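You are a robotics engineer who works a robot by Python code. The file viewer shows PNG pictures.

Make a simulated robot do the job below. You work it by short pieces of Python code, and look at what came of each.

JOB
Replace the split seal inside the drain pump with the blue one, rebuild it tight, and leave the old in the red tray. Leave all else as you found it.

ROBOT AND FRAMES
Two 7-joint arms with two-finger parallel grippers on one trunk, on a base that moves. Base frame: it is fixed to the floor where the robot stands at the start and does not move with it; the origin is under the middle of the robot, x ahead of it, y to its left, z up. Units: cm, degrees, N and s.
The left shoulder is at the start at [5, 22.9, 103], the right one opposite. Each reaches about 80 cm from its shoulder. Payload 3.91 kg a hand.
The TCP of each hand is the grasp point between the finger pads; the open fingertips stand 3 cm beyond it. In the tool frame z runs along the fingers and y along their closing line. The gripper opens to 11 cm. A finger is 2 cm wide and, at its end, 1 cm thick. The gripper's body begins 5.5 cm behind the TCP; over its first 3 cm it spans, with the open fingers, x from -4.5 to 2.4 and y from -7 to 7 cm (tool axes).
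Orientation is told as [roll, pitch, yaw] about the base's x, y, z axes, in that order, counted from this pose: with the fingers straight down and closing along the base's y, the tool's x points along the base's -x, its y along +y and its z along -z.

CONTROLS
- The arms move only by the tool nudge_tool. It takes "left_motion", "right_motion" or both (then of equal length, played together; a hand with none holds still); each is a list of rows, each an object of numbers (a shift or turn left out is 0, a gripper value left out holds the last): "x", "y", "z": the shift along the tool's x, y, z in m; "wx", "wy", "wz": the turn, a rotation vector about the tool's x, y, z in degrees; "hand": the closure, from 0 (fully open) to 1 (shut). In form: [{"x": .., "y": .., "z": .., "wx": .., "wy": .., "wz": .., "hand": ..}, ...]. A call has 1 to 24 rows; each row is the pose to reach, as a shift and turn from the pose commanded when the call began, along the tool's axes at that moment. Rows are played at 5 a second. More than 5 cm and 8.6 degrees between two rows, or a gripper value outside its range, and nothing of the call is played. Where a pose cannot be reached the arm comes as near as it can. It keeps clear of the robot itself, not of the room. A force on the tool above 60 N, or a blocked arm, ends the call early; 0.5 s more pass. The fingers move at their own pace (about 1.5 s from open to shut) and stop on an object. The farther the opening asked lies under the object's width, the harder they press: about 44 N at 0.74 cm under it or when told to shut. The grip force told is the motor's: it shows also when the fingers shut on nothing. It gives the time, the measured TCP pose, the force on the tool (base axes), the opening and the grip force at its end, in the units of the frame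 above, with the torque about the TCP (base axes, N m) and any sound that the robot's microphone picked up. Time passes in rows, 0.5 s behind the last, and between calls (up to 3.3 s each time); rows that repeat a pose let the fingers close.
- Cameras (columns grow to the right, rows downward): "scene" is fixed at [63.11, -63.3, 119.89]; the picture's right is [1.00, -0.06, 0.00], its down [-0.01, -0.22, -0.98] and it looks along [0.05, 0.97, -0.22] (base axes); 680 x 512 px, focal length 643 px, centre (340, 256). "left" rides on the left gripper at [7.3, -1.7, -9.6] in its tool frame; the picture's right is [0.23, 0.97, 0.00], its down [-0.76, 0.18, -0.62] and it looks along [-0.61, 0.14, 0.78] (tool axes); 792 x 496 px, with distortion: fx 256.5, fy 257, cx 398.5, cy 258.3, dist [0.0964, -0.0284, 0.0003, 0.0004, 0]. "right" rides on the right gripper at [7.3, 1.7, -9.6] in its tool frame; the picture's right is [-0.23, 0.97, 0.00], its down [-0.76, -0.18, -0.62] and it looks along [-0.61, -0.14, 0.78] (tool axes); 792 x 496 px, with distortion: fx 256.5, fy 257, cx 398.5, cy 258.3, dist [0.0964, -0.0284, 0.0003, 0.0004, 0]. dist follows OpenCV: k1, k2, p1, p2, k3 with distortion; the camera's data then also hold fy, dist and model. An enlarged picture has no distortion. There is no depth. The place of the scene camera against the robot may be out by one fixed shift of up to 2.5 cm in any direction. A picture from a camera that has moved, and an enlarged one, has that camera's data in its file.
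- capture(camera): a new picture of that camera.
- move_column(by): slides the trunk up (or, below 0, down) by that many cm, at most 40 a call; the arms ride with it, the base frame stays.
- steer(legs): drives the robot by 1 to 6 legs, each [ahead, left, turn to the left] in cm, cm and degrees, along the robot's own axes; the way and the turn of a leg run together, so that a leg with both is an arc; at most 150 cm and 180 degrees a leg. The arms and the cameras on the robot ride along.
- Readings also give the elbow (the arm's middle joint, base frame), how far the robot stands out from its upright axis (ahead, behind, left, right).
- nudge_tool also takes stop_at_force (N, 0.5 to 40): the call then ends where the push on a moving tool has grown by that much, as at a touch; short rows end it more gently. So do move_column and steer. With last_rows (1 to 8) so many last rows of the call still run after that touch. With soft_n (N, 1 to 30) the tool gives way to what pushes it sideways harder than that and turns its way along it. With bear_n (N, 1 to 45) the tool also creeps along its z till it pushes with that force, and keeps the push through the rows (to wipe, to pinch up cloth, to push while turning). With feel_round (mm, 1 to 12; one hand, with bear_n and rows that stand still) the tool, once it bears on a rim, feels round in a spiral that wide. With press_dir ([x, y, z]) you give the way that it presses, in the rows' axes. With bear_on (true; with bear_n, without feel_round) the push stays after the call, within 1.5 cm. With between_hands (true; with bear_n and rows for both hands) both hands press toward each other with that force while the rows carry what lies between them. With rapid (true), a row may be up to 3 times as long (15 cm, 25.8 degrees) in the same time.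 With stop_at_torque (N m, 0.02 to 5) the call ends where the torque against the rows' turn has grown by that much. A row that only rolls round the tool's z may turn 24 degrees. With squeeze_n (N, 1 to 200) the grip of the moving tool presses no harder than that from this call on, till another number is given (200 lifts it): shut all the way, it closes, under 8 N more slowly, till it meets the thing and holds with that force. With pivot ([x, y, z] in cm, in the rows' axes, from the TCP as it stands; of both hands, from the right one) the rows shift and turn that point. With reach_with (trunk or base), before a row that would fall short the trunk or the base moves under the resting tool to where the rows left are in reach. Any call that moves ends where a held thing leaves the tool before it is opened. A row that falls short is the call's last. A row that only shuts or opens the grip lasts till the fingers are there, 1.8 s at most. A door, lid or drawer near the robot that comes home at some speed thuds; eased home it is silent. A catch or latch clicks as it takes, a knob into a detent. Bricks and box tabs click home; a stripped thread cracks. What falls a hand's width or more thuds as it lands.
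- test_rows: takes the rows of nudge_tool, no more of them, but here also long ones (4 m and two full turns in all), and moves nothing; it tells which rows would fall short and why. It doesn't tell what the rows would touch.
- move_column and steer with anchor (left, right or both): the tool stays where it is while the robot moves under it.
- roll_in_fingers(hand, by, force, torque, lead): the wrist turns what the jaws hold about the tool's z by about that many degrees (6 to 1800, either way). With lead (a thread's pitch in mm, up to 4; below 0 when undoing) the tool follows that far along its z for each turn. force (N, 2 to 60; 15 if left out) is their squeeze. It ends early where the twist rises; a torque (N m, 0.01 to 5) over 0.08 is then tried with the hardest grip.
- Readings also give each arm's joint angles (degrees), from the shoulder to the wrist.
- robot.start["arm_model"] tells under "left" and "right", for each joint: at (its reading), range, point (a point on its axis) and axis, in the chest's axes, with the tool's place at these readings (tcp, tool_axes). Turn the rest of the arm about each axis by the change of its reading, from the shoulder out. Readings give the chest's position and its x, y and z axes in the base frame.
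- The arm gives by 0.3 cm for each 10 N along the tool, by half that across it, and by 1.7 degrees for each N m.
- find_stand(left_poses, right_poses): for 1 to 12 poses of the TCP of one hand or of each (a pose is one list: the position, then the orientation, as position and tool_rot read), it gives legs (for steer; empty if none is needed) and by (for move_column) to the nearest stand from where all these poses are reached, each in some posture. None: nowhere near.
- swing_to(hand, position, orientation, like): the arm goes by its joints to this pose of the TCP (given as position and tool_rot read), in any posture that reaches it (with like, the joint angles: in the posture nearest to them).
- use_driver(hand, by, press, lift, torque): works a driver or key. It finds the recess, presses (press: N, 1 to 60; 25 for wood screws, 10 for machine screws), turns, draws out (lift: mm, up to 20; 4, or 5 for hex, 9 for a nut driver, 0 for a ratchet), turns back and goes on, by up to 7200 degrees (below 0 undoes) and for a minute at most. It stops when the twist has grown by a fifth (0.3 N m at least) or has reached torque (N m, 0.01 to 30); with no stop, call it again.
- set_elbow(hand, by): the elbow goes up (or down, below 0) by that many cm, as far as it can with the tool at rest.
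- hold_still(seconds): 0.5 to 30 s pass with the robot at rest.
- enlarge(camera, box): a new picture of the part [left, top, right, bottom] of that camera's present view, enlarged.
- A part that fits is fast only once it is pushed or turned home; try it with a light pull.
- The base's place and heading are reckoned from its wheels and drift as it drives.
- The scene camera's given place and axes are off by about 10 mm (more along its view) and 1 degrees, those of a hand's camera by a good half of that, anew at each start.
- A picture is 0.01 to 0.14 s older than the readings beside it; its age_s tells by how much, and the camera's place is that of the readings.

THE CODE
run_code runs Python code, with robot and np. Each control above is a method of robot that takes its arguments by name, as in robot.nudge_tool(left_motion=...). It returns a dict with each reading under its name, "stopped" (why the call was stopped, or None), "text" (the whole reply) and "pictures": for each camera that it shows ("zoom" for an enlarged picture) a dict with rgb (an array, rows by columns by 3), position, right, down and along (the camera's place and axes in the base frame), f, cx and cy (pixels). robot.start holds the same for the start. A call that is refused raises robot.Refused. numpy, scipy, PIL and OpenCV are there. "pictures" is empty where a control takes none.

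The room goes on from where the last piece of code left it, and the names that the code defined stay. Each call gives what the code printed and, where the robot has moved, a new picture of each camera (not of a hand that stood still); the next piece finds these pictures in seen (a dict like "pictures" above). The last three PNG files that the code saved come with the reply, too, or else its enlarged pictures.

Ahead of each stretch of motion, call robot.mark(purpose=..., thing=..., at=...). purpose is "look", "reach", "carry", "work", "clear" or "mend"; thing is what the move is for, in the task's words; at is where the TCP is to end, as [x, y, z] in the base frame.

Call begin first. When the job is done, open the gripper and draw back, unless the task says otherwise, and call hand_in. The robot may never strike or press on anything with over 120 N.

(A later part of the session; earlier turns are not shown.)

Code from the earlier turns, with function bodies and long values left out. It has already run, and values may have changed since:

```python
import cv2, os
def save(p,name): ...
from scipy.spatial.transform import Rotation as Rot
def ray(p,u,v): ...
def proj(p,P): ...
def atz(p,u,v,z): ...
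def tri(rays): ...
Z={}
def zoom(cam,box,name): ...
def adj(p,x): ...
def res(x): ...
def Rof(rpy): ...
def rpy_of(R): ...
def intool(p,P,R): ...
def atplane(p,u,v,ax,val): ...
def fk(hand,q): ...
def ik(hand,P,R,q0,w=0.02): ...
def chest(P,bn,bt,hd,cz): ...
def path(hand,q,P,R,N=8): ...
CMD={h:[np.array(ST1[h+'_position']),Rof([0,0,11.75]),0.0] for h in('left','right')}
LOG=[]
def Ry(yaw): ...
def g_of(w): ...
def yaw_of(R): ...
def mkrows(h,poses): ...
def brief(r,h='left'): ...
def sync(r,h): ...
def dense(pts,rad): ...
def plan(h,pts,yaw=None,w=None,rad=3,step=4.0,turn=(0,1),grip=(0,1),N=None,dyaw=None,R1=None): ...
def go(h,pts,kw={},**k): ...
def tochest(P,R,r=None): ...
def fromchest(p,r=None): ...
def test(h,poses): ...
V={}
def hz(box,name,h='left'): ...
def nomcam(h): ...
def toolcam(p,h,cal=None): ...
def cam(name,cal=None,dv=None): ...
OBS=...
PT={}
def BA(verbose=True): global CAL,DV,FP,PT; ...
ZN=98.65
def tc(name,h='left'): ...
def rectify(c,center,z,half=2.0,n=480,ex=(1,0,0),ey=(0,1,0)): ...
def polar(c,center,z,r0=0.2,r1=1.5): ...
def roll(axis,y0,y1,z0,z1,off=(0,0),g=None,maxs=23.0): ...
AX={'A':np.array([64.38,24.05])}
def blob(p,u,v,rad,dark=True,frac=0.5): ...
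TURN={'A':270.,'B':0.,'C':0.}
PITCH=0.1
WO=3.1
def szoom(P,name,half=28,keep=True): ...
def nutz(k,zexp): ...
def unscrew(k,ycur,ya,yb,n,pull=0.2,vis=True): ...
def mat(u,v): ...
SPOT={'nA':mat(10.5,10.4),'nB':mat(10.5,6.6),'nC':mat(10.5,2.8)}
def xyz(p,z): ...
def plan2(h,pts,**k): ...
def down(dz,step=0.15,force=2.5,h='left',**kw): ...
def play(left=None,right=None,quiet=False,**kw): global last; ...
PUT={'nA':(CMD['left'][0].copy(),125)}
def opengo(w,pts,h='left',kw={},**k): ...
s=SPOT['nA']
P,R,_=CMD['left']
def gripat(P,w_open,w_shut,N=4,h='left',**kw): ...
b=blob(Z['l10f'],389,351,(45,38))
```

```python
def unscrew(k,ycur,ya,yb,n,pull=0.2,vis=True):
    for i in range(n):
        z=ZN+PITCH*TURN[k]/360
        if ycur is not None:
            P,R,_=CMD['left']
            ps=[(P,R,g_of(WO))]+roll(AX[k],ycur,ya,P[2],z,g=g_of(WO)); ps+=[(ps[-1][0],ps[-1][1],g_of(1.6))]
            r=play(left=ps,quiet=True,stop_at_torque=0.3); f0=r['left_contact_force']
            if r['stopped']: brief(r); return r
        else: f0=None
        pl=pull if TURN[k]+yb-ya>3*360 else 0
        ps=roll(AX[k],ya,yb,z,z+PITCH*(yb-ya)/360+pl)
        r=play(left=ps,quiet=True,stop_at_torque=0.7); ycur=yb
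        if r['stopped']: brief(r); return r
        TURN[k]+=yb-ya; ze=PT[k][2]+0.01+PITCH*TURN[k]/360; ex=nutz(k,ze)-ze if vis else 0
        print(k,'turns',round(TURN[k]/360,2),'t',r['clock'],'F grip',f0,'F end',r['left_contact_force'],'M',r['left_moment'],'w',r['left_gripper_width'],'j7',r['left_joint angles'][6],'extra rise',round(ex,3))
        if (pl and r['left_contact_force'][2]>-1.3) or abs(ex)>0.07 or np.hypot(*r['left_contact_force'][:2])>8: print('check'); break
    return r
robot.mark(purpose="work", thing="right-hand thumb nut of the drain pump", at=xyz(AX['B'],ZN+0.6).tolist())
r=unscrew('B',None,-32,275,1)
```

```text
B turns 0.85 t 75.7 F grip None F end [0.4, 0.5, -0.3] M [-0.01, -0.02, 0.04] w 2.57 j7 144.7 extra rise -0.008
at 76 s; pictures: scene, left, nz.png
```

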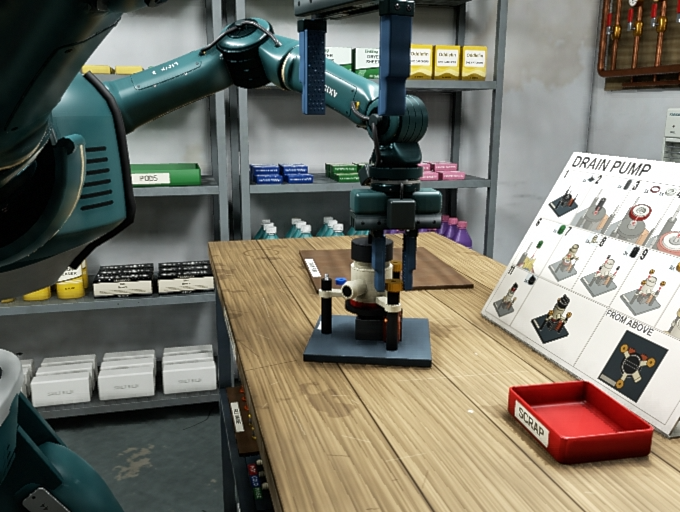

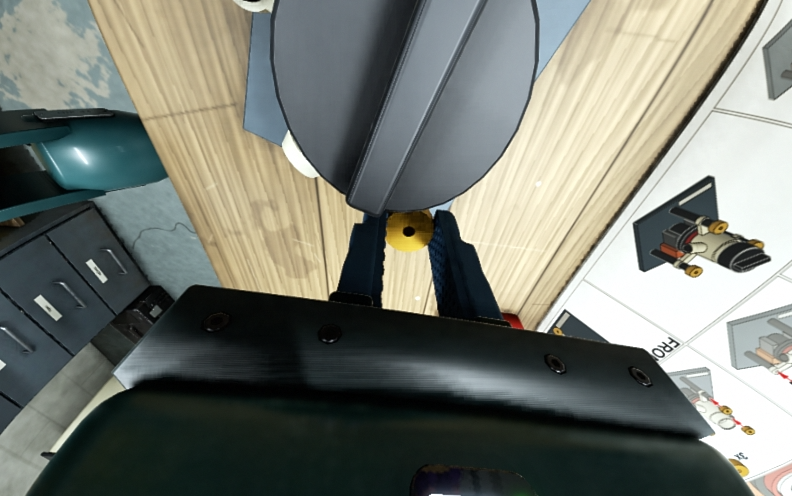

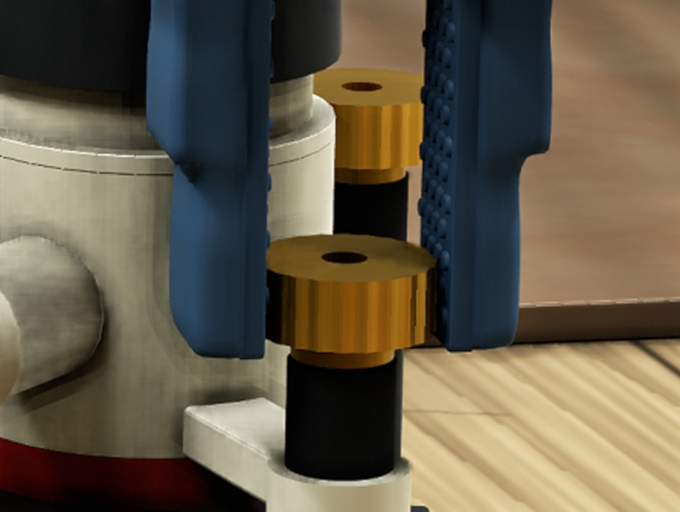

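```python
r=unscrew('B',275,-30,290,4)
```

```text
B turns 1.74 t 84.2 F grip [1.3, -0.3, 1.6] F end [0.5, -0.3, 3.5] M [-0.03, 0.0, 0.0] w 2.57 j7 159.5 extra rise -0.011
B turns 2.63 t 92.3 F grip [1.2, -1.3, 0.6] F end [-0.2, -0.5, 1.1] M [-0.01, 0.07, -0.03] w 2.53 j7 159.6 extra rise -0.011
B turns 3.52 t 100.1 F grip [0.5, 0.8, 0.5] F end [-0.2, 0.1, -3.2] M [-0.01, -0.02, -0.01] w 2.62 j7 160.0 extra rise -0.01
B turns 4.41 t 108.1 F grip [0.0, 2.2, 0.2] F end [0.1, -0.3, 0.0] M [0.0, -0.04, 0.02] w 2.57 j7 160.0 extra rise 0.117
check
at 108 s; pictures: scene, left, nz.png
```

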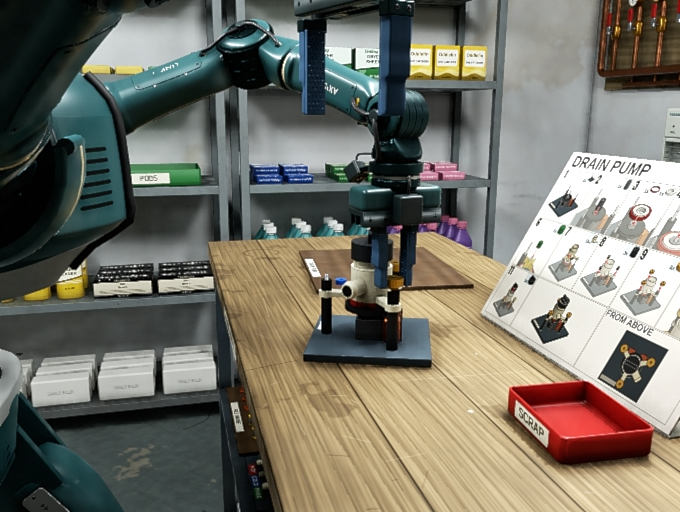

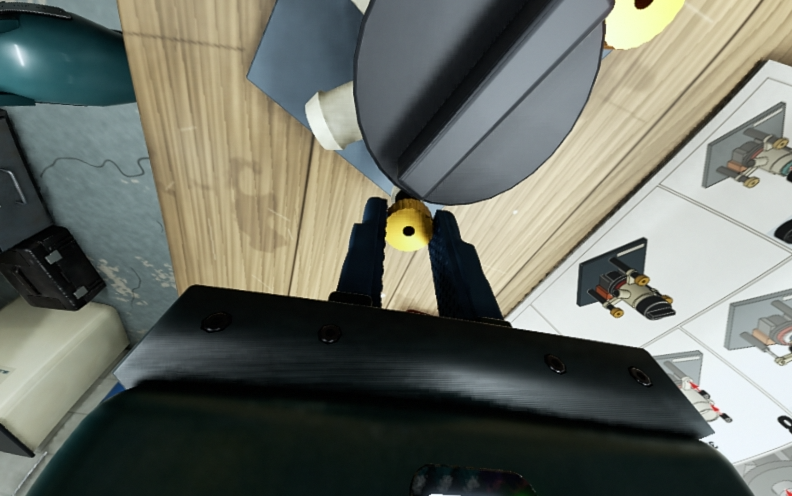

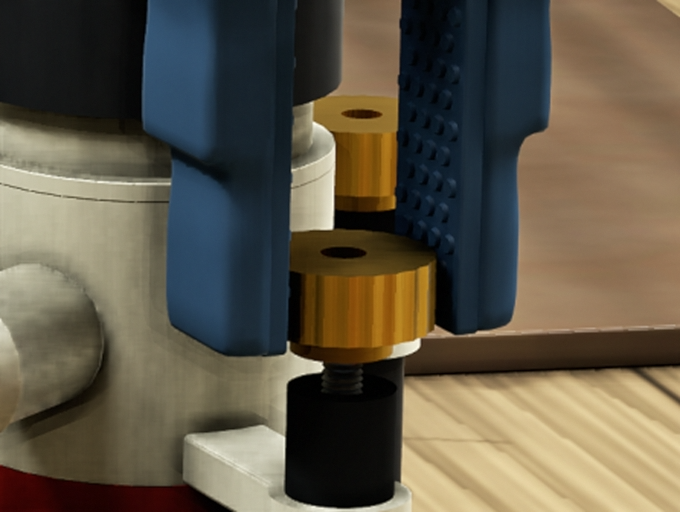

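```python
def go(h,pts,kw={},**k):
    ps=plan(h,pts,**k); n=int(np.ceil(len(ps)/24)); m=int(np.ceil(len(ps)/n))
    for i in range(0,len(ps),m):
        r=play(**{h:ps[i:i+m]},**kw)
        if r['stopped']: break
    return r
s=SPOT['nB']; robot.mark(purpose="carry", thing="right-hand thumb nut, to the mat", at=xyz(s,90.07).tolist())
ps=plan('left',[xyz(AX['B'],109),[73.5,34,109],xyz(s,98),xyz(s,90.5)],dyaw=-152,turn=(0.0,0.97),rad=4,step=4.7); print(len(ps))
r=go('left',[xyz(AX['B'],109),[73.5,34,109],xyz(s,98),xyz(s,90.5)],dyaw=-152,turn=(0.0,0.97),rad=4,step=4.7)
r=down(0.8,step=0.17)
```

```text
22
t=112.8 left pos=[72.93, 56.37, 90.36] rot=[0.2, 0.0, 138.3] F=[-0.2, -0.4, -0.9] M=[0.02, -0.01, -0.01] w=2.57 gf=24.6 q=[95.0, 45.1, -110.8, 63.8, -78.8, 76.3, -36.7] chest=114.94 stop=None
   > left joints allow a turn about the tool's z of: [130.0, -210.0]
   cmd [72.917 56.388 90.5  ] [  0.   0. 138.]
t=114.3 left pos=[73.01, 56.32, 90.27] rot=[0.2, 0.1, 137.8] F=[-0.6, 0.4, 0.1] M=[-0.03, 0.03, 0.01] w=2.57 gf=25.1 q=[94.6, 45.0, -110.7, 63.7, -78.9, 76.0, -37.2] chest=114.93 stop=stopped in row 5 (left hand): the force on the tool changed by as much as was asked; the commanded pose now lies on the row's line, as far along as the tool got
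   > left joints allow a turn about the tool's z of: [130.0, -210.0]
   > stopped in row 5 (left hand): the force on the tool changed by as much as was asked; the commanded pose now lies on the row's line, as far along as the tool got
   cmd [72.917 56.388 90.268] [  0.   0. 138.]
at 114 s; pictures: scene, left
```

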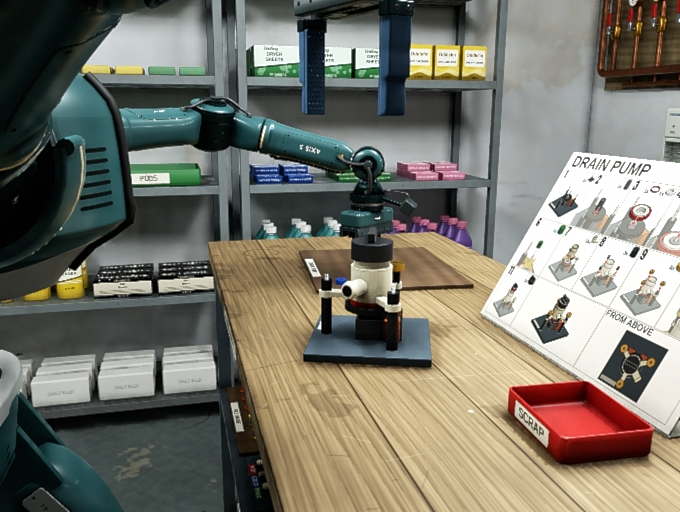

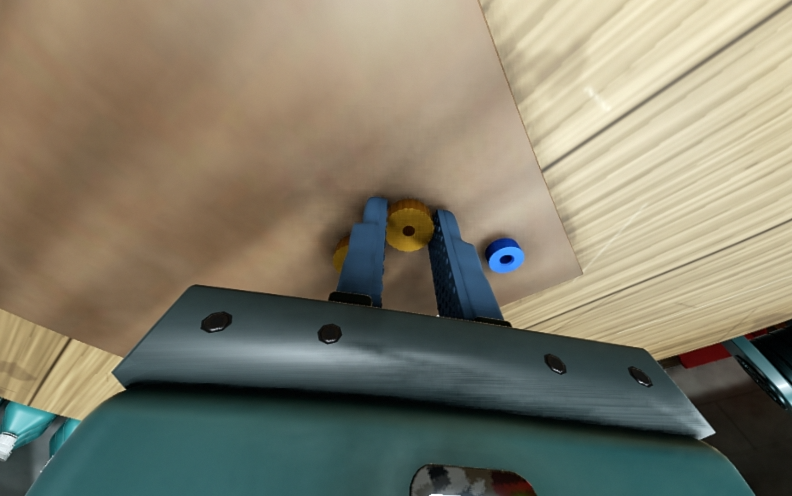

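```python
for e in LOG:
    if e[0]!='left': continue
    r_=e[3]; p,Rm,_=fk('left',r_['left_joint angles'])
    print(e[1],round(yaw_of(e[2])),'read',np.array(r_['left_position'])-e[1],'fk',fromchest(p,r_)-e[1],'chest',r_['chest position'],r_['left_contact_force'])
p=robot.capture(camera='left')['pictures']['left']; print(p['position']-(CMD['left'][0]+CMD['left'][1]@nomcam('left')['position']))
hz([470,220,600,300],'l11s')
```

```text
[ 64.3  24.3 101.6] -9 read [ 0.05 -0.09  0.04] fk [-0.181  0.016  0.159] chest [24.69, 8.86, 114.87] [0.7, -0.4, -0.2]
[64.32 24.12 98.65] -9 read [-0.19  0.01 -0.08] fk [-0.256  0.028  0.025] chest [24.69, 8.82, 114.87] [-0.2, -3.5, 0.0]
[64.32  24.07  98.657] 17 read [-0.19   0.03  -0.077] fk [-0.248  0.001  0.07 ] chest [24.69, 8.82, 114.9] [-0.5, -3.5, 0.3]
[64.39  24.112 98.759] -99 read [ 0.08  -0.072 -0.059] fk [-0.036 -0.008 -0.12 ] chest [24.92, 8.74, 114.87] [-0.6, -0.6, -0.8]
[64.37  24.04  98.725] -35 read [-0.15   0.09   0.155] fk [-0.087 -0.095  0.086] chest [24.83, 8.67, 115.03] [0.2, 0.8, 2.3]
[64.37  24.04  98.941] -85 read [ 0.02  -0.04   0.009] fk [-0.093 -0.102 -0.038] chest [24.85, 8.64, 115.07] [0.0, -3.5, -0.6]
[64.37  24.04  98.811] -35 read [ 0.02  -0.02   0.089] fk [ 0.054 -0.001  0.074] chest [24.97, 8.78, 114.85] [-0.3, 0.3, -0.5]
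[64.37  24.04  99.097] -85 read [ 0.03  -0.01  -0.107] fk [-0.099  0.139 -0.157] chest [24.85, 8.88, 114.95] [-1.5, 0.4, -6.5]
[64.37  24.04  98.897] -35 read [0.01  0.    0.063] fk [-0.029  0.034  0.156] chest [24.9, 8.76, 115.21] [0.9, 0.2, 1.1]
[64.37  24.04  99.183] -85 read [ 0.14   0.05  -0.163] fk [ 0.057 -0.058 -0.272] chest [25.02, 8.71, 114.87] [-1.0, -1.2, -3.9]
[64.37  24.04  98.983] -35 read [ 0.02   0.11  -0.113] fk [ 0.107 -0.071 -0.079] chest [25.04, 8.68, 114.98] [1.0, -0.6, 0.2]
[64.37  24.04  99.269] -85 read [-0.02   0.03   0.011] fk [ 0.166 -0.057  0.016] chest [25.05, 8.68, 115.0] [-0.3, -0.1, -0.7]
[72.481 60.163 90.6  ] 125 read [-0.041  0.157  0.04 ] fk [ 0.191 -0.048 -0.025] chest [25.04, 8.68, 114.98] [-0.7, 0.4, -0.3]
[72.55 60.18 90.1 ] 125 read [0. 0. 0.] fk [ 0.033 -0.079 -0.065] chest [25.04, 8.68, 114.98] [0.5, -0.2, 0.3]
[ 72.937  17.127 101.3  ] -20 read [-0.167  0.093  0.09 ] fk [ 0.11  -0.021  0.005] chest [25.04, 8.68, 114.94] [-1.3, -0.6, 0.5]
[72.97 17.05 98.65] -32 read [ 0.16  0.08 -0.1 ] fk [ 0.147 -0.016 -0.091] chest [25.04, 8.68, 114.94] [0.5, 0.6, 0.0]
[72.97  17.05  98.735] -85 read [ 0.08   0.07  -0.055] fk [ 0.186  0.011 -0.056] chest [25.06, 8.68, 114.99] [0.4, 0.5, -0.3]
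[72.97  17.05  98.735] -30 read [0.03  0.04  0.035] fk [0.095 0.088 0.186] chest [24.99, 8.84, 114.88] [1.3, -0.3, 1.6]
[72.97  17.05  98.824] -70 read [0.07  0.01  0.186] fk [ 0.083  0.034 -0.01 ] chest [24.97, 8.73, 114.76] [0.5, -0.3, 3.5]
[72.97  17.05  98.824] -30 read [-0.12   0.     0.016] fk [ 0.082  0.029 -0.103] chest [24.99, 8.75, 114.71] [1.2, -1.3, 0.6]
[72.97  17.05  98.913] -70 read [ 0.01   0.18  -0.093] fk [ 0.096  0.032 -0.128] chest [24.98, 8.75, 114.74] [-0.2, -0.5, 1.1]
[72.97  17.05  98.913] -30 read [ 0.01   0.15  -0.043] fk [-0.016 -0.028  0.037] chest [24.89, 8.77, 114.75] [0.5, 0.8, 0.5]
[72.97  17.05  99.202] -70 read [-0.01   0.12  -0.282] fk [ 0.019  0.09  -0.263] chest [24.97, 8.81, 115.01] [-0.2, 0.1, -3.2]
[72.97  17.05  99.002] -30 read [-0.05   0.14  -0.082] fk [0.025 0.137 0.091] chest [24.93, 8.85, 114.86] [0.0, 2.2, 0.2]
[72.97  17.05  99.291] -70 read [-0.06   0.03  -0.071] fk [ 0.055  0.055 -0.015] chest [24.93, 8.78, 114.98] [0.1, -0.3, 0.0]
[72.917 56.388 90.5  ] 138 read [ 0.013 -0.018 -0.14 ] fk [ 0.023  0.095 -0.022] chest [24.93, 8.78, 114.94] [-0.2, -0.4, -0.9]
[72.917 56.388 90.268] 138 read [ 0.093 -0.068  0.002] fk [ 0.04   0.024 -0.097] chest [24.92, 8.77, 114.93] [-0.6, 0.4, 0.1]
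[ 0.041  0.063 -0.088]
at 114 s; pictures: l11s.png
```

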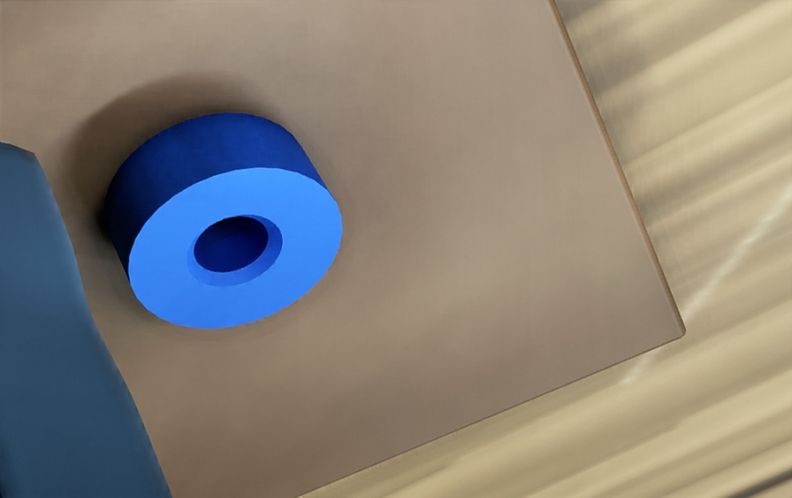

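```python
CH=np.mean([e[3]['chest position'] for e in LOG],0); CA=np.mean([e[3]['chest axes'] for e in LOG],0); U,_,Vt=np.linalg.svd(CA); CA=U@Vt; print(CH,CA)
def fkw(r,h='left'):
    p,Rm,_=fk(h,r[h+'_joint angles']); return CA.T@p+CH, CA.T@Rm
for e in LOG:
    if e[0]!='left': continue
    P,R=fkw(e[3]); print(e[1],round(yaw_of(e[2])),P-e[1],Rot.from_matrix(R@e[2].T).as_rotvec(degrees=True).round(2),e[3]['left_contact_force'],e[3]['trunk travel left (down, up)'])
```

```text
[ 24.934   8.749 114.92 ] [[ 0.979  0.203 -0.   ]
 [-0.203  0.979  0.   ]
 [ 0.    -0.     1.   ]]
[ 64.3  24.3 101.6] -9 [ 0.062 -0.094  0.208] [ 0.07 -0.09  0.14] [0.7, -0.4, -0.2] [-36.9, 13.4]
[64.32 24.12 98.65] -9 [-0.014 -0.049  0.068] [0.07 0.16 0.12] [-0.2, -3.5, 0.0] [-36.9, 13.4]
[64.32  24.07  98.657] 17 [-0.006 -0.075  0.082] [-0.09  0.12 -0.21] [-0.5, -3.5, 0.3] [-36.9, 13.4]
[64.39  24.112 98.759] -99 [-0.021 -0.002 -0.067] [ 0.12 -0.01  0.08] [-0.6, -0.6, -0.8] [-36.9, 13.4]
[64.37  24.04  98.725] -35 [ 0.015 -0.019 -0.029] [0.11 0.01 0.1 ] [0.2, 0.8, 2.3] [-36.9, 13.4]
[64.37  24.04  98.941] -85 [-0.008  0.003 -0.187] [-0.24 -0.1   0.34] [0.0, -3.5, -0.6] [-36.9, 13.4]
[64.37  24.04  98.811] -35 [ 0.017 -0.035  0.143] [-0.09  0.1  -0.16] [-0.3, 0.3, -0.5] [-36.9, 13.4]
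[64.37  24.04  99.097] -85 [-0.012  0.011 -0.175] [ 0.06  0.2  -0.02] [-1.5, 0.4, -6.5] [-36.9, 13.4]
[64.37  24.04  98.897] -35 [ 0.003  0.025 -0.135] [-0.2  0.   0.2] [0.9, 0.2, 1.1] [-36.9, 13.4]
[64.37  24.04  99.183] -85 [-0.026 -0.016 -0.211] [-0.06  0.23 -0.18] [-1.0, -1.2, -3.9] [-36.9, 13.4]
[64.37  24.04  98.983] -35 [-0.001 -0.    -0.14 ] [0.04 0.05 0.13] [1.0, -0.6, 0.2] [-36.9, 13.4]
[64.37  24.04  99.269] -85 [ 0.051  0.009 -0.061] [0.14 0.17 0.03] [-0.3, -0.1, -0.7] [-36.9, 13.4]
[72.481 60.163 90.6  ] 125 [ 0.081  0.024 -0.082] [ 0.16 -0.25  0.02] [-0.7, 0.4, -0.3] [-36.9, 13.4]
[72.55 60.18 90.1 ] 125 [-0.076 -0.01  -0.126] [-0.02  0.09  0.1 ] [0.5, -0.2, 0.3] [-37.0, 13.3]
[ 72.937  17.127 101.3  ] -20 [ 0.003  0.05  -0.016] [-0.01 -0.27  0.02] [-1.3, -0.6, 0.5] [-37.0, 13.3]
[72.97 17.05 98.65] -32 [ 0.039  0.055 -0.113] [-0.   -0.15 -0.07] [0.5, 0.6, 0.0] [-37.0, 13.3]
[72.97  17.05  98.735] -85 [ 0.062  0.082 -0.118] [-0.1  -0.18  0.16] [0.4, 0.5, -0.3] [-37.0, 13.3]
[72.97  17.05  98.735] -30 [ 0.036 -0.001  0.22 ] [ 0.15 -0.12 -0.07] [1.3, -0.3, 1.6] [-37.0, 13.3]
[72.97  17.05  98.824] -70 [0.042 0.051 0.134] [ 0.08 -0.17  0.21] [0.5, -0.3, 3.5] [-37.0, 13.3]
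[72.97  17.05  98.824] -30 [0.024 0.025 0.105] [ 0.08 -0.13 -0.29] [1.2, -1.3, 0.6] [-37.0, 13.3]
[72.97  17.05  98.913] -70 [0.049 0.032 0.05 ] [ 0.06 -0.01  0.14] [-0.2, -0.5, 1.1] [-37.0, 13.3]
[72.97  17.05  98.913] -30 [ 0.026 -0.047  0.206] [-0.04 -0.2   0.04] [0.5, 0.8, 0.5] [-37.0, 13.3]
[72.97  17.05  99.202] -70 [-0.014  0.027 -0.335] [-0.05 -0.06  0.07] [-0.2, 0.1, -3.2] [-37.0, 13.3]
[72.97  17.05  99.002] -30 [0.027 0.036 0.149] [-0.04  0.06  0.01] [0.0, 2.2, 0.2] [-37.0, 13.3]
[72.97  17.05  99.291] -70 [ 0.059  0.027 -0.072] [0.05 0.   0.09] [0.1, -0.3, 0.0] [-37.0, 13.3]
[72.917 56.388 90.5  ] 138 [ 0.026  0.065 -0.038] [-0.15  0.11  0.33] [-0.2, -0.4, -0.9] [-37.0, 13.3]
[72.917 56.388 90.268] 138 [ 0.051  0.004 -0.108] [-0.18  0.09 -0.2 ] [-0.6, 0.4, 0.1] [-36.9, 13.4]
at 114 s; pictures: none, as the robot has not moved
```

```python
CMD['left'][0][2]=90.19; PUT['nB']=(CMD['left'][0].copy(),138)
OBS['l11s']=dict(seal=(235,250)); V['l11s']=('left',CMD['left'][0].copy(),CMD['left'][1].copy())
s=SPOT['nB']
robot.mark(purpose="reach", thing="far thumb nut of the drain pump", at=xyz(AX['C'],101.3).tolist())
r=opengo(3.6,[xyz(s,98),[75.5,36,105],xyz(AX['C'],105),xyz(AX['C'],101.3)],dyaw=-148,turn=(0.02,0.95),rad=3,step=4.7)
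hz([340,150,480,238],'l12f'); szoom(xyz(AX['C'],97.5),'s12',half=30)
print(fkw(r)[0]-CMD['left'][0])
```

```text
t=119.8 left pos=[74.61, 28.05, 101.24] rot=[-0.3, 0.1, -10.1] F=[0.0, -0.5, 0.8] M=[0.02, -0.01, 0.01] w=3.56 gf=0.2 q=[100.9, 21.6, -97.5, 77.9, -79.1, 88.8, -146.3] chest=115.12 stop=None
   > left joints allow a turn about the tool's z of: [20.0, -330.0]
   cmd [ 74.644  27.995 101.3  ] [  0.   0. -10.]
[ 0.003  0.041 -0.299]
at 120 s; pictures: scene, left, l12f.png, s12.png
```

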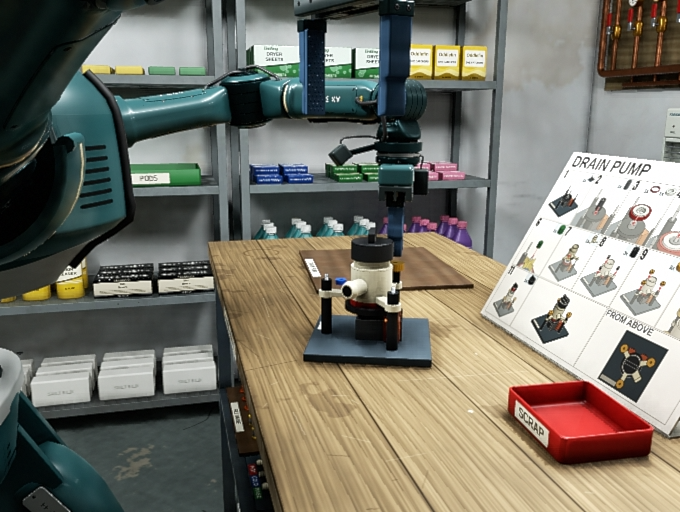

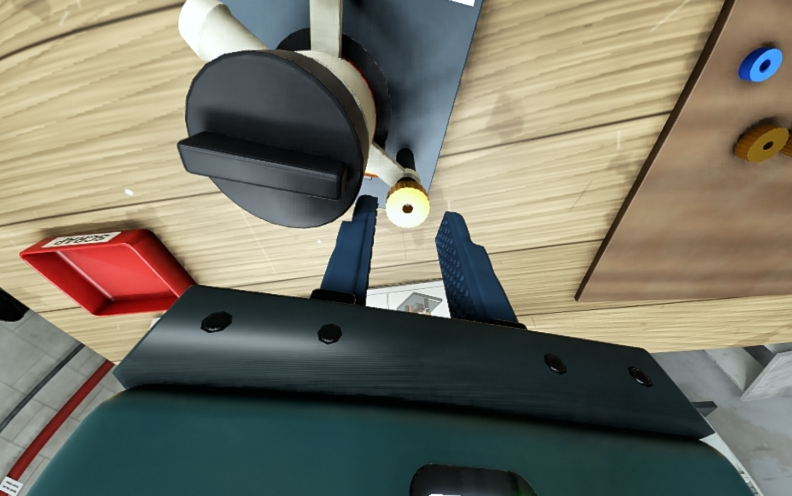

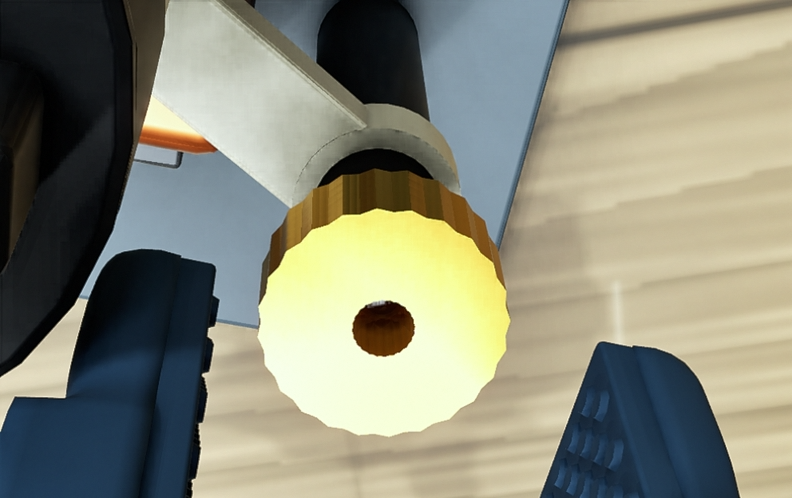

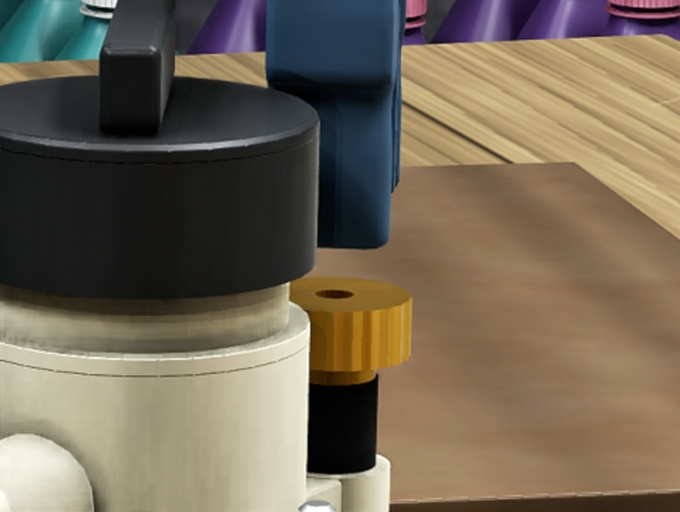

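```python
def finger_dz(c,w,h='left',side=None,xs=(-0.5,0,0.5)):
    """height error of the hand from the near finger's lower edge in a scene zoom"""
    P,R,_=CMD[h]
    if side is None: side=-1 if (R@[0,1,0])@(c['position']-P)<0 else 1
    im=c['rgb'].astype(float); bl=(im[...,2]-im[...,0])/(im.sum(2)+20); out=[]
    for x in xs:
        zs=np.linspace(-0.6,0.6,121); pts=np.array([P+R@[x,side*(w/2+FP[3]),3]+[0,0,z] for z in zs]); uv=proj(c,pts).astype(np.float32)
        v=cv2.remap(bl.astype(np.float32),uv[:,0][None],uv[:,1][None],cv2.INTER_LINEAR)[0]
        gr=np.convolve(v,[1,1,1,0,-1,-1,-1],'same'); gr[:4]=gr[-4:]=0; out.append(round(float(zs[gr.argmax()]),3))
    return out
print(finger_dz(cam('s12'),3.6,xs=(-0.2,-0.4,-0.6)))
print(atz(cam('l12f'),383,328.5,96.86)); print(tri([ray(cam('l12f'),383,328.5),ray(cam('s12'),335,294)]))
```

```text
[0.0, -0.01, 0.0]
[74.713 28.005 96.86 ]
(array([74.63 , 28.002, 96.884]), [0.063, 0.063])
at 120 s; pictures: none, as the robot has not moved
```

```python
AX['C']=np.array([74.68,28.0])
robot.mark(purpose="reach", thing="far thumb nut of the drain pump", at=xyz(AX['C'],ZN).tolist())
r=gripat(xyz(AX['C'],ZN),3.6,1.6,dyaw=-8)
hz([340,170,480,258],'l13f'); b=blob(Z['l13f'],389,349,(45,38)); off=atplane(tc('l13f'),*b,2,1.8); print(b,off)
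if abs(off[0])<0.1 and np.hypot(*r['left_contact_force'][:2])<4:
    robot.mark(purpose="work", thing="far thumb nut of the drain pump", at=xyz(AX['C'],ZN+0.6).tolist())
    r=unscrew('C',None,-18,285,1)
```

```text
t=122.0 left pos=[74.69, 28.03, 98.65] rot=[-0.1, 0.3, -18.3] F=[0.5, -0.2, 0.6] M=[0.02, -0.01, 0.0] w=2.56 gf=25.3 q=[98.2, 21.5, -98.2, 78.2, -81.3, 86.7, -154.1] chest=115.12 stop=None
   > left joints allow a turn about the tool's z of: [10.0, -340.0]
   cmd [74.68 28.   98.65] [  0.   0. -18.]
(np.float64(390.1359280130087), np.float64(345.06422400487696)) [ 0.021 -0.018  1.8  ]
C turns 0.84 t 125.5 F grip None F end [1.1, -0.8, 0.3] M [0.01, 0.0, -0.03] w 2.55 j7 144.7 extra rise -0.009
at 125 s; pictures: scene, left, l13f.png, nz.png
```

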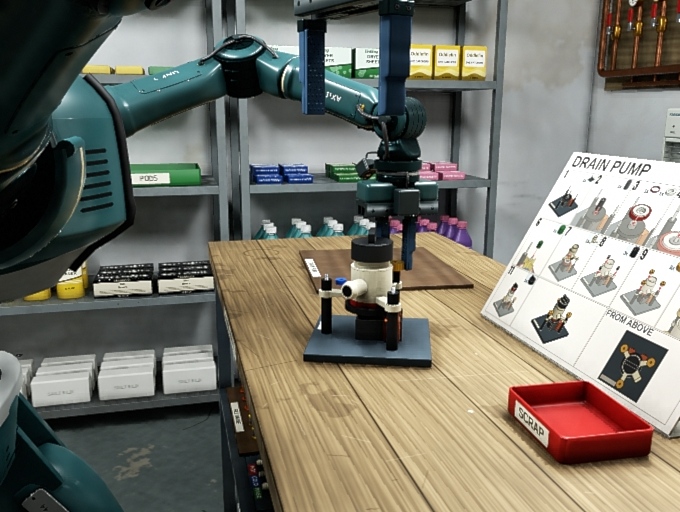

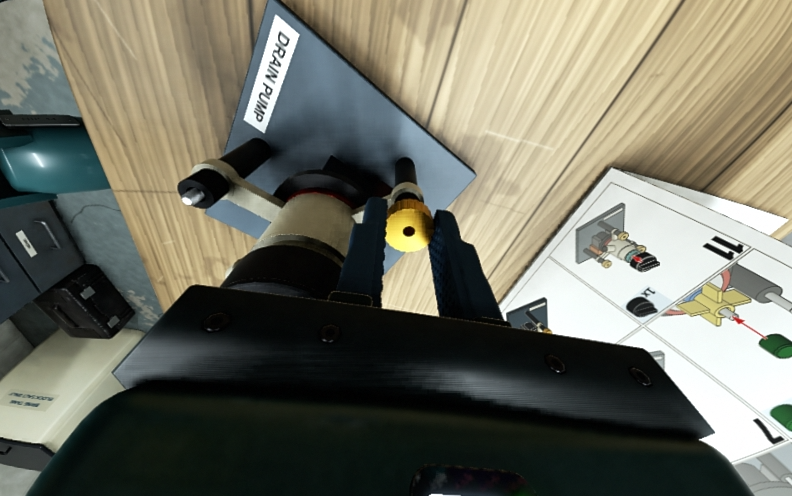

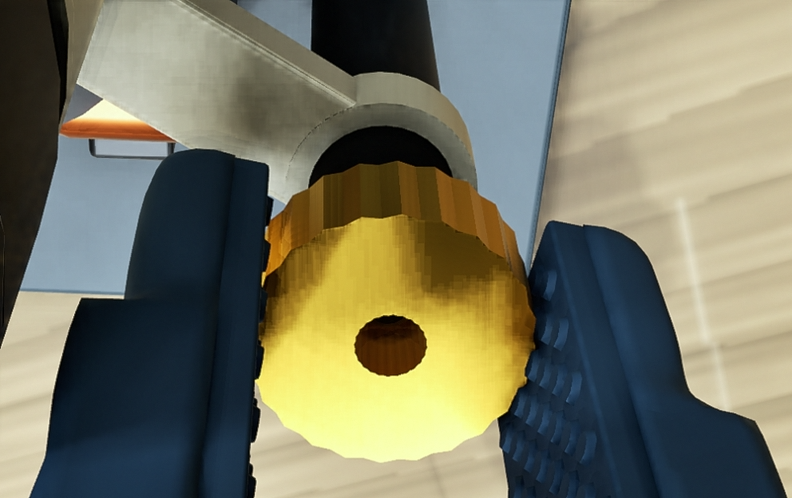

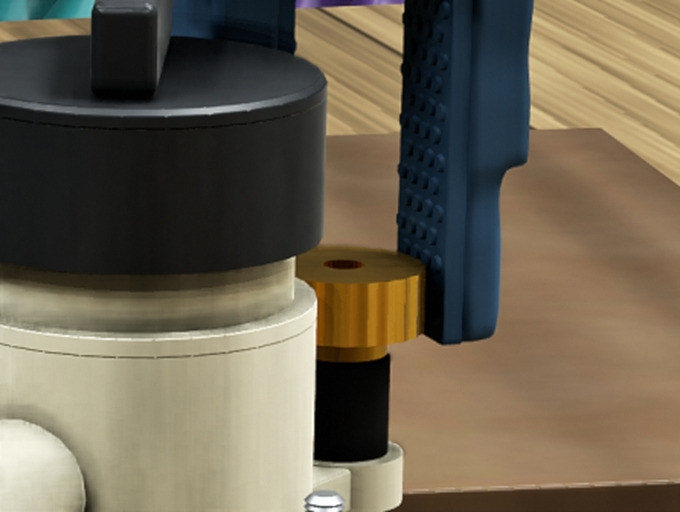

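```python
def unscrew(k,ycur,ya,yb,n,pull=0.2,vis=True):
    for i in range(n):
        z=ZN+PITCH*TURN[k]/360
        P,R,_=CMD['left']
        ps=[(P,R,g_of(WO))]+roll(AX[k],ycur,ya,P[2],z,g=g_of(WO)); ps+=[(ps[-1][0],ps[-1][1],g_of(1.6))]
        r=play(left=ps,quiet=True,stop_at_torque=0.3); f0=r['left_contact_force']
        if r['stopped']: brief(r); return r
        pl=pull if TURN[k]+yb-ya>3.6*360 else 0
        ps=roll(AX[k],ya,yb,z,z+PITCH*(yb-ya)/360+pl)
        r=play(left=ps,quiet=True,stop_at_torque=0.7); ycur=yb
        if r['stopped']: brief(r); return r
        TURN[k]+=yb-ya
        print(k,'turns',round(TURN[k]/360,2),'t',r['clock'],'F grip',f0,'F end',r['left_contact_force'],'M',r['left_moment'],'w',r['left_gripper_width'],'j7',r['left_joint angles'][6])
        if np.hypot(*r['left_contact_force'][:2])>8: print('check'); break
    return r
r=unscrew('C',285,-18,287,4,pull=0.25)
c=szoom(xyz(AX['C'],97),'nz'); print(proj(c,xyz(PT['C'],PT['C'][2]+TURN['C']/3600)))
```

```text
C turns 1.69 t 133.5 F grip [0.9, -0.1, 1.1] F end [0.1, 1.7, 0.8] M [0.05, 0.05, -0.03] w 2.55 j7 146.8
C turns 2.54 t 141.4 F grip [-0.7, 1.4, -0.1] F end [0.6, 1.3, 0.4] M [-0.01, 0.0, -0.03] w 2.55 j7 146.6
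C turns 3.38 t 149.5 F grip [0.6, 0.1, 0.1] F end [0.1, 0.2, 0.6] M [0.01, 0.03, -0.01] w 2.58 j7 146.7
C turns 4.23 t 157.5 F grip [-0.3, -0.3, 0.4] F end [0.6, -0.6, -0.4] M [0.01, 0.01, -0.02] w 2.61 j7 146.9
[[335.792 243.371]]
at 157 s; pictures: scene, left, nz.png
```

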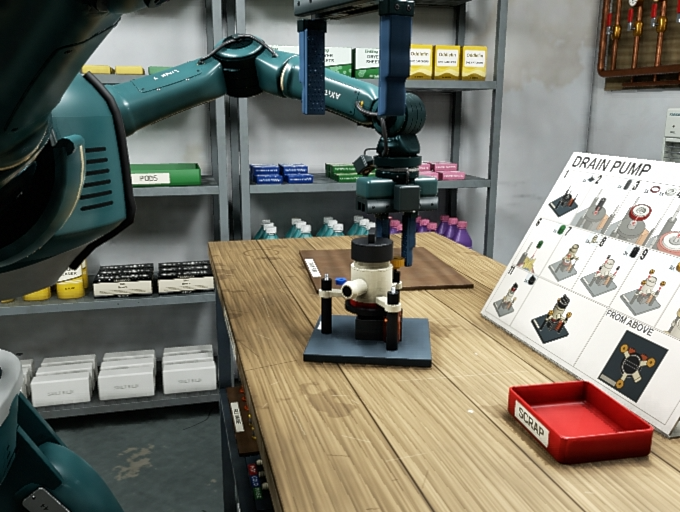

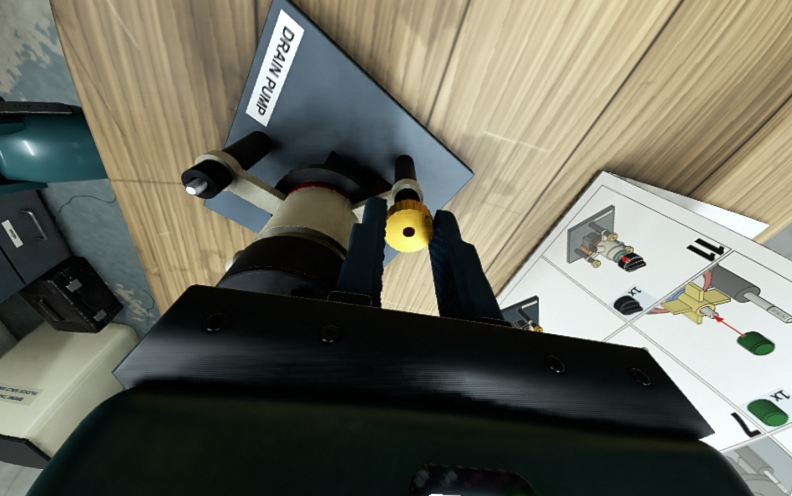

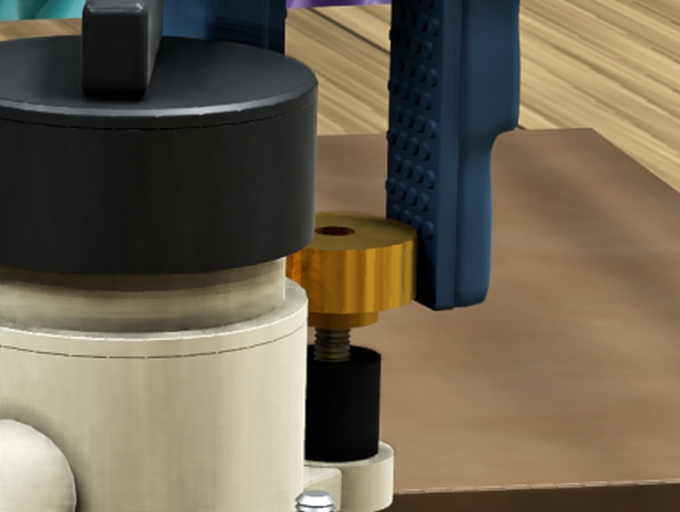

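```python
s=SPOT['nC']; robot.mark(purpose="carry", thing="far thumb nut, to the mat", at=xyz(s,90.15).tolist())
r=go('left',[xyz(AX['C'],104.5),[75.3,38,103],xyz(s,96),xyz(s,90.14)],dyaw=-150,turn=(0.0,0.95),rad=3,step=4.7)
PUT['nC']=(CMD['left'][0].copy(),yaw_of(CMD['left'][1]))
AX['O']=(AX['A']+AX['B']+AX['C'])/3; print(AX)
c=cam('l2'); f1=atz(c,252,426,102.95); f2=atz(c,370,452,102.95); print(f1,f2)
fd=(f2-f1)[:2]; fd/=np.linalg.norm(fd); fn=np.array([fd[1],-fd[0]]); print(np.degrees(np.arctan2(fd[1],fd[0])))
fin=np.array([AX['O']+a*fd+b*fn for a in np.linspace(-2.8,2.8,15) for b in(-.5,.5)])
for k in 'ABC':
    out=[]
    for yw in range(-20,290,15):
        q=(np.c_[fin-AX[k],0*fin[:,0]]@Ry(yw))[:,:2]
        dx=np.maximum(np.maximum(-4.5-q[:,0],q[:,0]-2.4),0); dy=np.maximum(abs(q[:,1])-7,0); out.append((yw,round(float(np.hypot(dx,dy).min()),1)))
    print(k,out)
```

```text
t=162.4 left pos=[73.47, 52.62, 90.04] rot=[0.1, -0.2, 136.9] F=[-0.1, 0.1, 0.1] M=[0.01, -0.02, 0.01] w=2.61 gf=25.5 q=[95.4, 43.0, -111.3, 68.3, -79.6, 75.4, -31.6] chest=114.97 stop=None
   > left joints allow a turn about the tool's z of: [140.0, -210.0]
   cmd [73.353 52.613 90.14 ] [  0.   0. 137.]
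{'A': array([64.37, 24.04]), 'B': array([72.97, 17.05]), 'C': array([74.68, 28.  ]), 'O': array([70.673, 23.03 ])}
[ 70.091  21.408 102.95 ] [ 70.716  25.442 102.95 ]
81.19579877969123
A [(-20, 0.7), (-5, 1.2), (10, 0.2), (25, 0.0), (40, 0.0), (55, 0.0), (70, 0.0), (85, 0.0), (100, 0.0), (115, 0.0), (130, 0.2), (145, 1.7), (160, 2.8), (175, 3.3), (190, 2.3), (205, 0.9), (220, 0.0), (235, 0.0), (250, 0.0), (265, 0.0), (280, 0.0)]
B [(-20, 0.8), (-5, 0.0), (10, 0.0), (25, 0.0), (40, 0.0), (55, 0.0), (70, 0.0), (85, 0.0), (100, 0.0), (115, 0.0), (130, 0.0), (145, 0.0), (160, 0.0), (175, 0.0), (190, 0.0), (205, 0.0), (220, 0.0), (235, 0.0), (250, 0.0), (265, 0.5), (280, 1.1)]
C [(-20, 0.0), (-5, 0.5), (10, 1.0), (25, 1.4), (40, 1.4), (55, 1.2), (70, 0.8), (85, 0.1), (100, 0.0), (115, 0.0), (130, 0.0), (145, 0.0), (160, 0.0), (175, 0.0), (190, 0.0), (205, 0.0), (220, 0.0), (235, 0.0), (250, 0.0), (265, 0.0), (280, 0.0)]
at 162 s; pictures: scene, left
```

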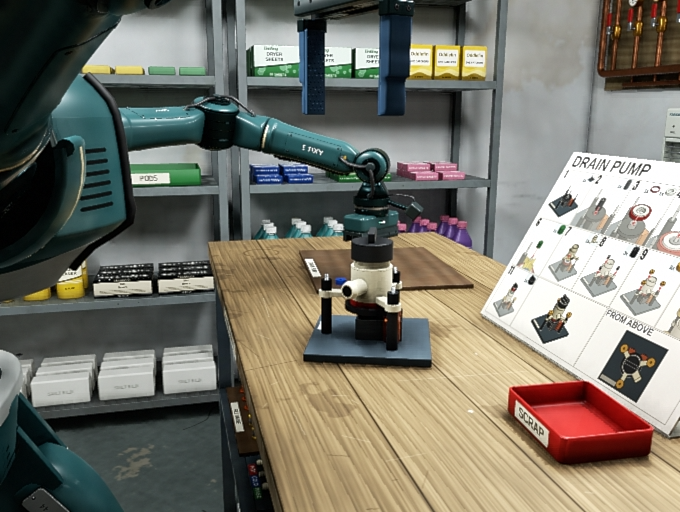

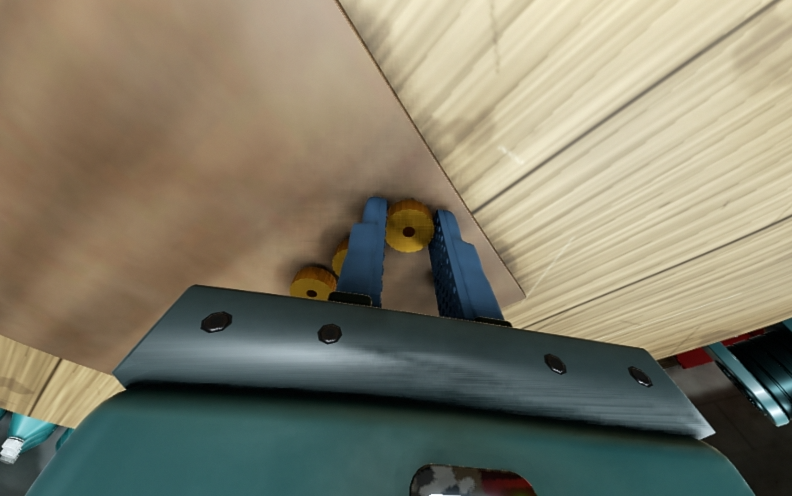

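```python
SPOT.update(sC=mat(3.8,21),sB=mat(7.6,17.5),sA=mat(3.6,17)); YS=dict(A=-8,B=-25,C=5); ZS=97.35
s=SPOT['nC']
robot.mark(purpose="reach", thing="far spacer of the drain pump", at=xyz(AX['C'],ZS).tolist())
P,R,g=CMD['left']; CMD['left'][2]=g_of(3.4)
ps=[(P.copy(),R,g_of(3.4))]+plan('left',[xyz(s,97),[75.5,37,104],xyz(AX['C'],104),xyz(AX['C'],ZS)],yaw=YS['C'],w=2.8,grip=(0.3,0.7),turn=(0.02,0.85),rad=3,step=4.7)
print(len(ps)); ps+=[(ps[-1][0],ps[-1][1],g_of(0.6))]
if len(ps)>24: r=play(left=ps[:12]); ps=ps[12:]
r=play(left=ps,squeeze_n=15)
hz([340,170,480,258],'l14f'); szoom(xyz(AX['C'],96),'s14',half=30)
```

```text
24
t=165.6 left pos=[74.9, 42.03, 101.77] rot=[0.0, 0.1, 64.6] F=[0.7, 0.0, 0.0] M=[-0.01, 0.03, -0.01] w=3.17 gf=0.1 q=[105.3, 35.0, -104.9, 74.4, -76.4, 87.8, -89.7] chest=114.92 stop=None
   > left joints allow a turn about the tool's z of: [80.0, -270.0]
   cmd [ 74.819  41.95  101.781] [ 0.     0.    64.669]
t=169.8 left pos=[74.75, 28.02, 97.34] rot=[-0.3, 0.0, 5.0] F=[0.7, 1.0, 1.2] M=[-0.02, 0.01, 0.01] w=1.51 gf=12.6 q=[98.8, 21.6, -101.3, 78.8, -80.2, 83.7, -130.9] chest=114.93 stop=None
   > left joints allow a turn about the tool's z of: [40.0, -320.0]
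   cmd [74.68 28.   97.35] [0. 0. 5.]
at 170 s; pictures: scene, left, l14f.png, s14.png
```

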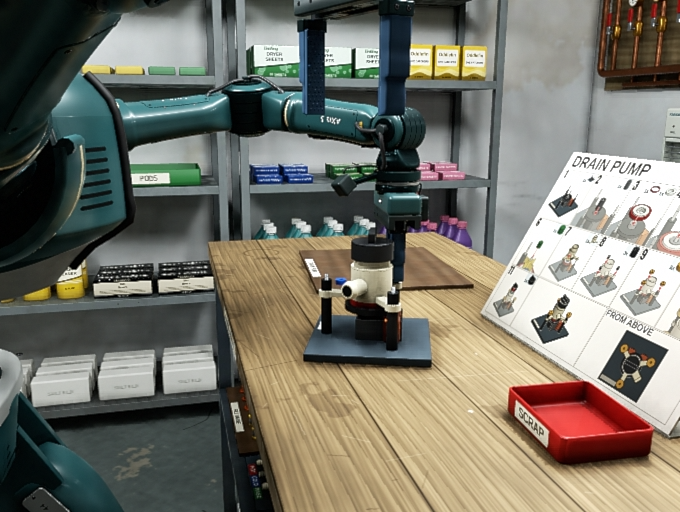

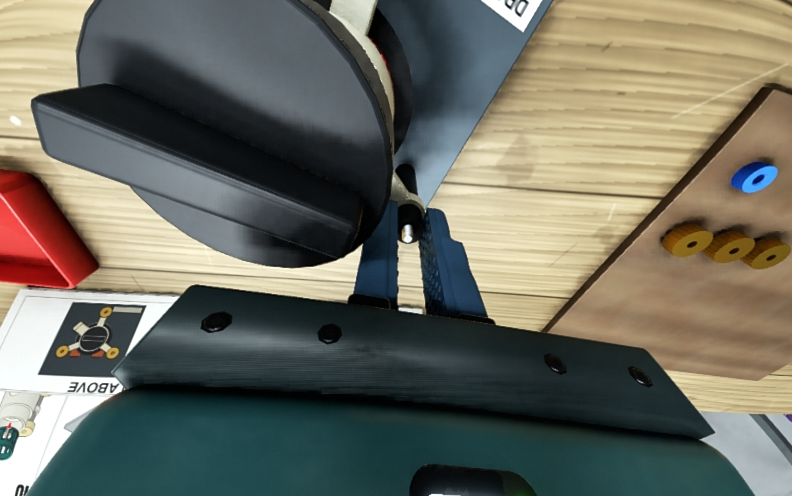

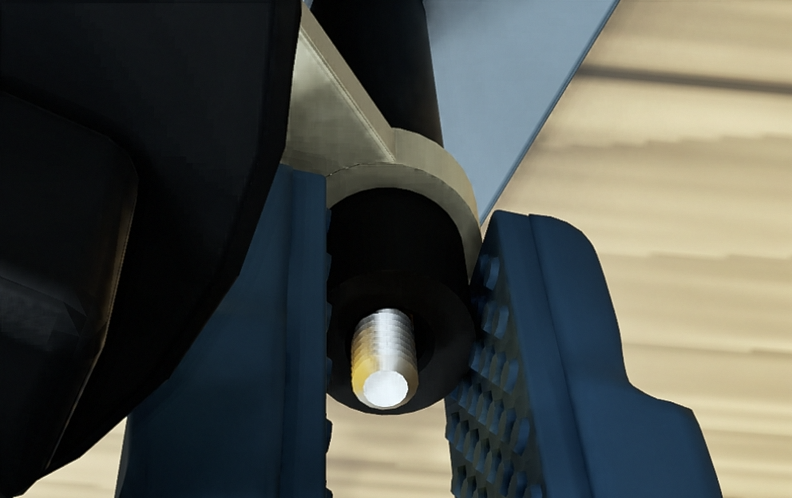

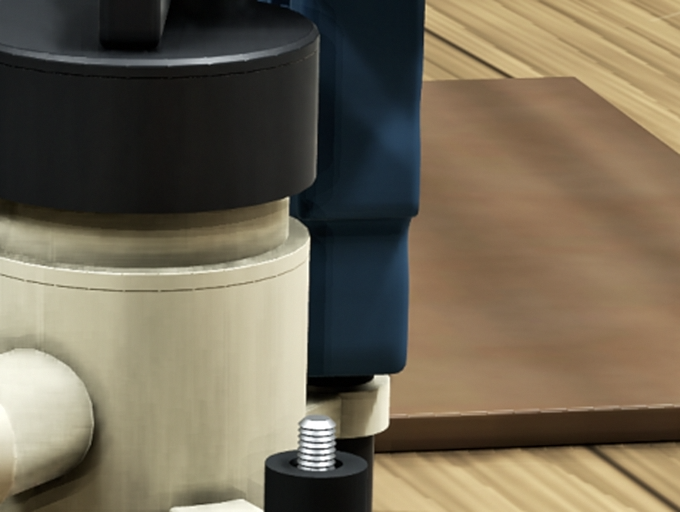

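```python
ZMAT=86.87; STUDREF={'C':(atplane(tc('l14f'),386,389,2,ZS-96.16),YS['C'])}; print(STUDREF)
def safe(h,ps,**kw):
    assert len(ps)<=24,len(ps)
    t=test(h,ps)
    if not t.startswith('every'): raise RuntimeError(t)
    return play(**{h:ps},**kw)
def vline(P0,P1,steps,R,g=None):
    """straight stretch with given step lengths"""
    f=np.cumsum(steps)/np.sum(steps); return [(np.array(P0)+(np.array(P1)-P0)*u,R,g) for u in f]
s=SPOT['sC']; zt=ZMAT+3.52
robot.mark(purpose="carry", thing="far spacer, to the mat", at=xyz(s,zt).tolist())
ps=plan('left',[xyz(AX['C'],104.5),[73,40,103],xyz(s,96.5),xyz(s,zt)],yaw=40,turn=(0.12,0.9),rad=3,step=4.0); print(len(ps)); print([np.round(p[0],1).tolist() for p in ps[:5]])
r=safe('left',ps); PUT['sC']=(CMD['left'][0].copy(),40)
hz([340,170,480,258],'l15f')
```

```text
{'C': (array([-0.058, -0.058,  1.19 ]), 5)}
17
[[74.7, 28.0, 98.0], [74.7, 28.0, 100.1], [74.6, 28.5, 103.4], [74.1, 32.1, 104.0], [73.6, 35.9, 103.5]]
t=173.7 left pos=[64.63, 69.87, 90.4] rot=[0.1, -0.2, 39.9] F=[0.7, 0.2, 0.1] M=[0.02, 0.01, -0.02] w=1.51 gf=12.7 q=[92.2, 60.5, -106.1, 59.8, -82.1, 78.2, -153.4] chest=115.17 stop=None
   > left joints allow a turn about the tool's z of: [10.0, -330.0]
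   cmd [64.608 69.924 90.39 ] [ 0.  0. 40.]
at 174 s; pictures: scene, left, l15f.png
```

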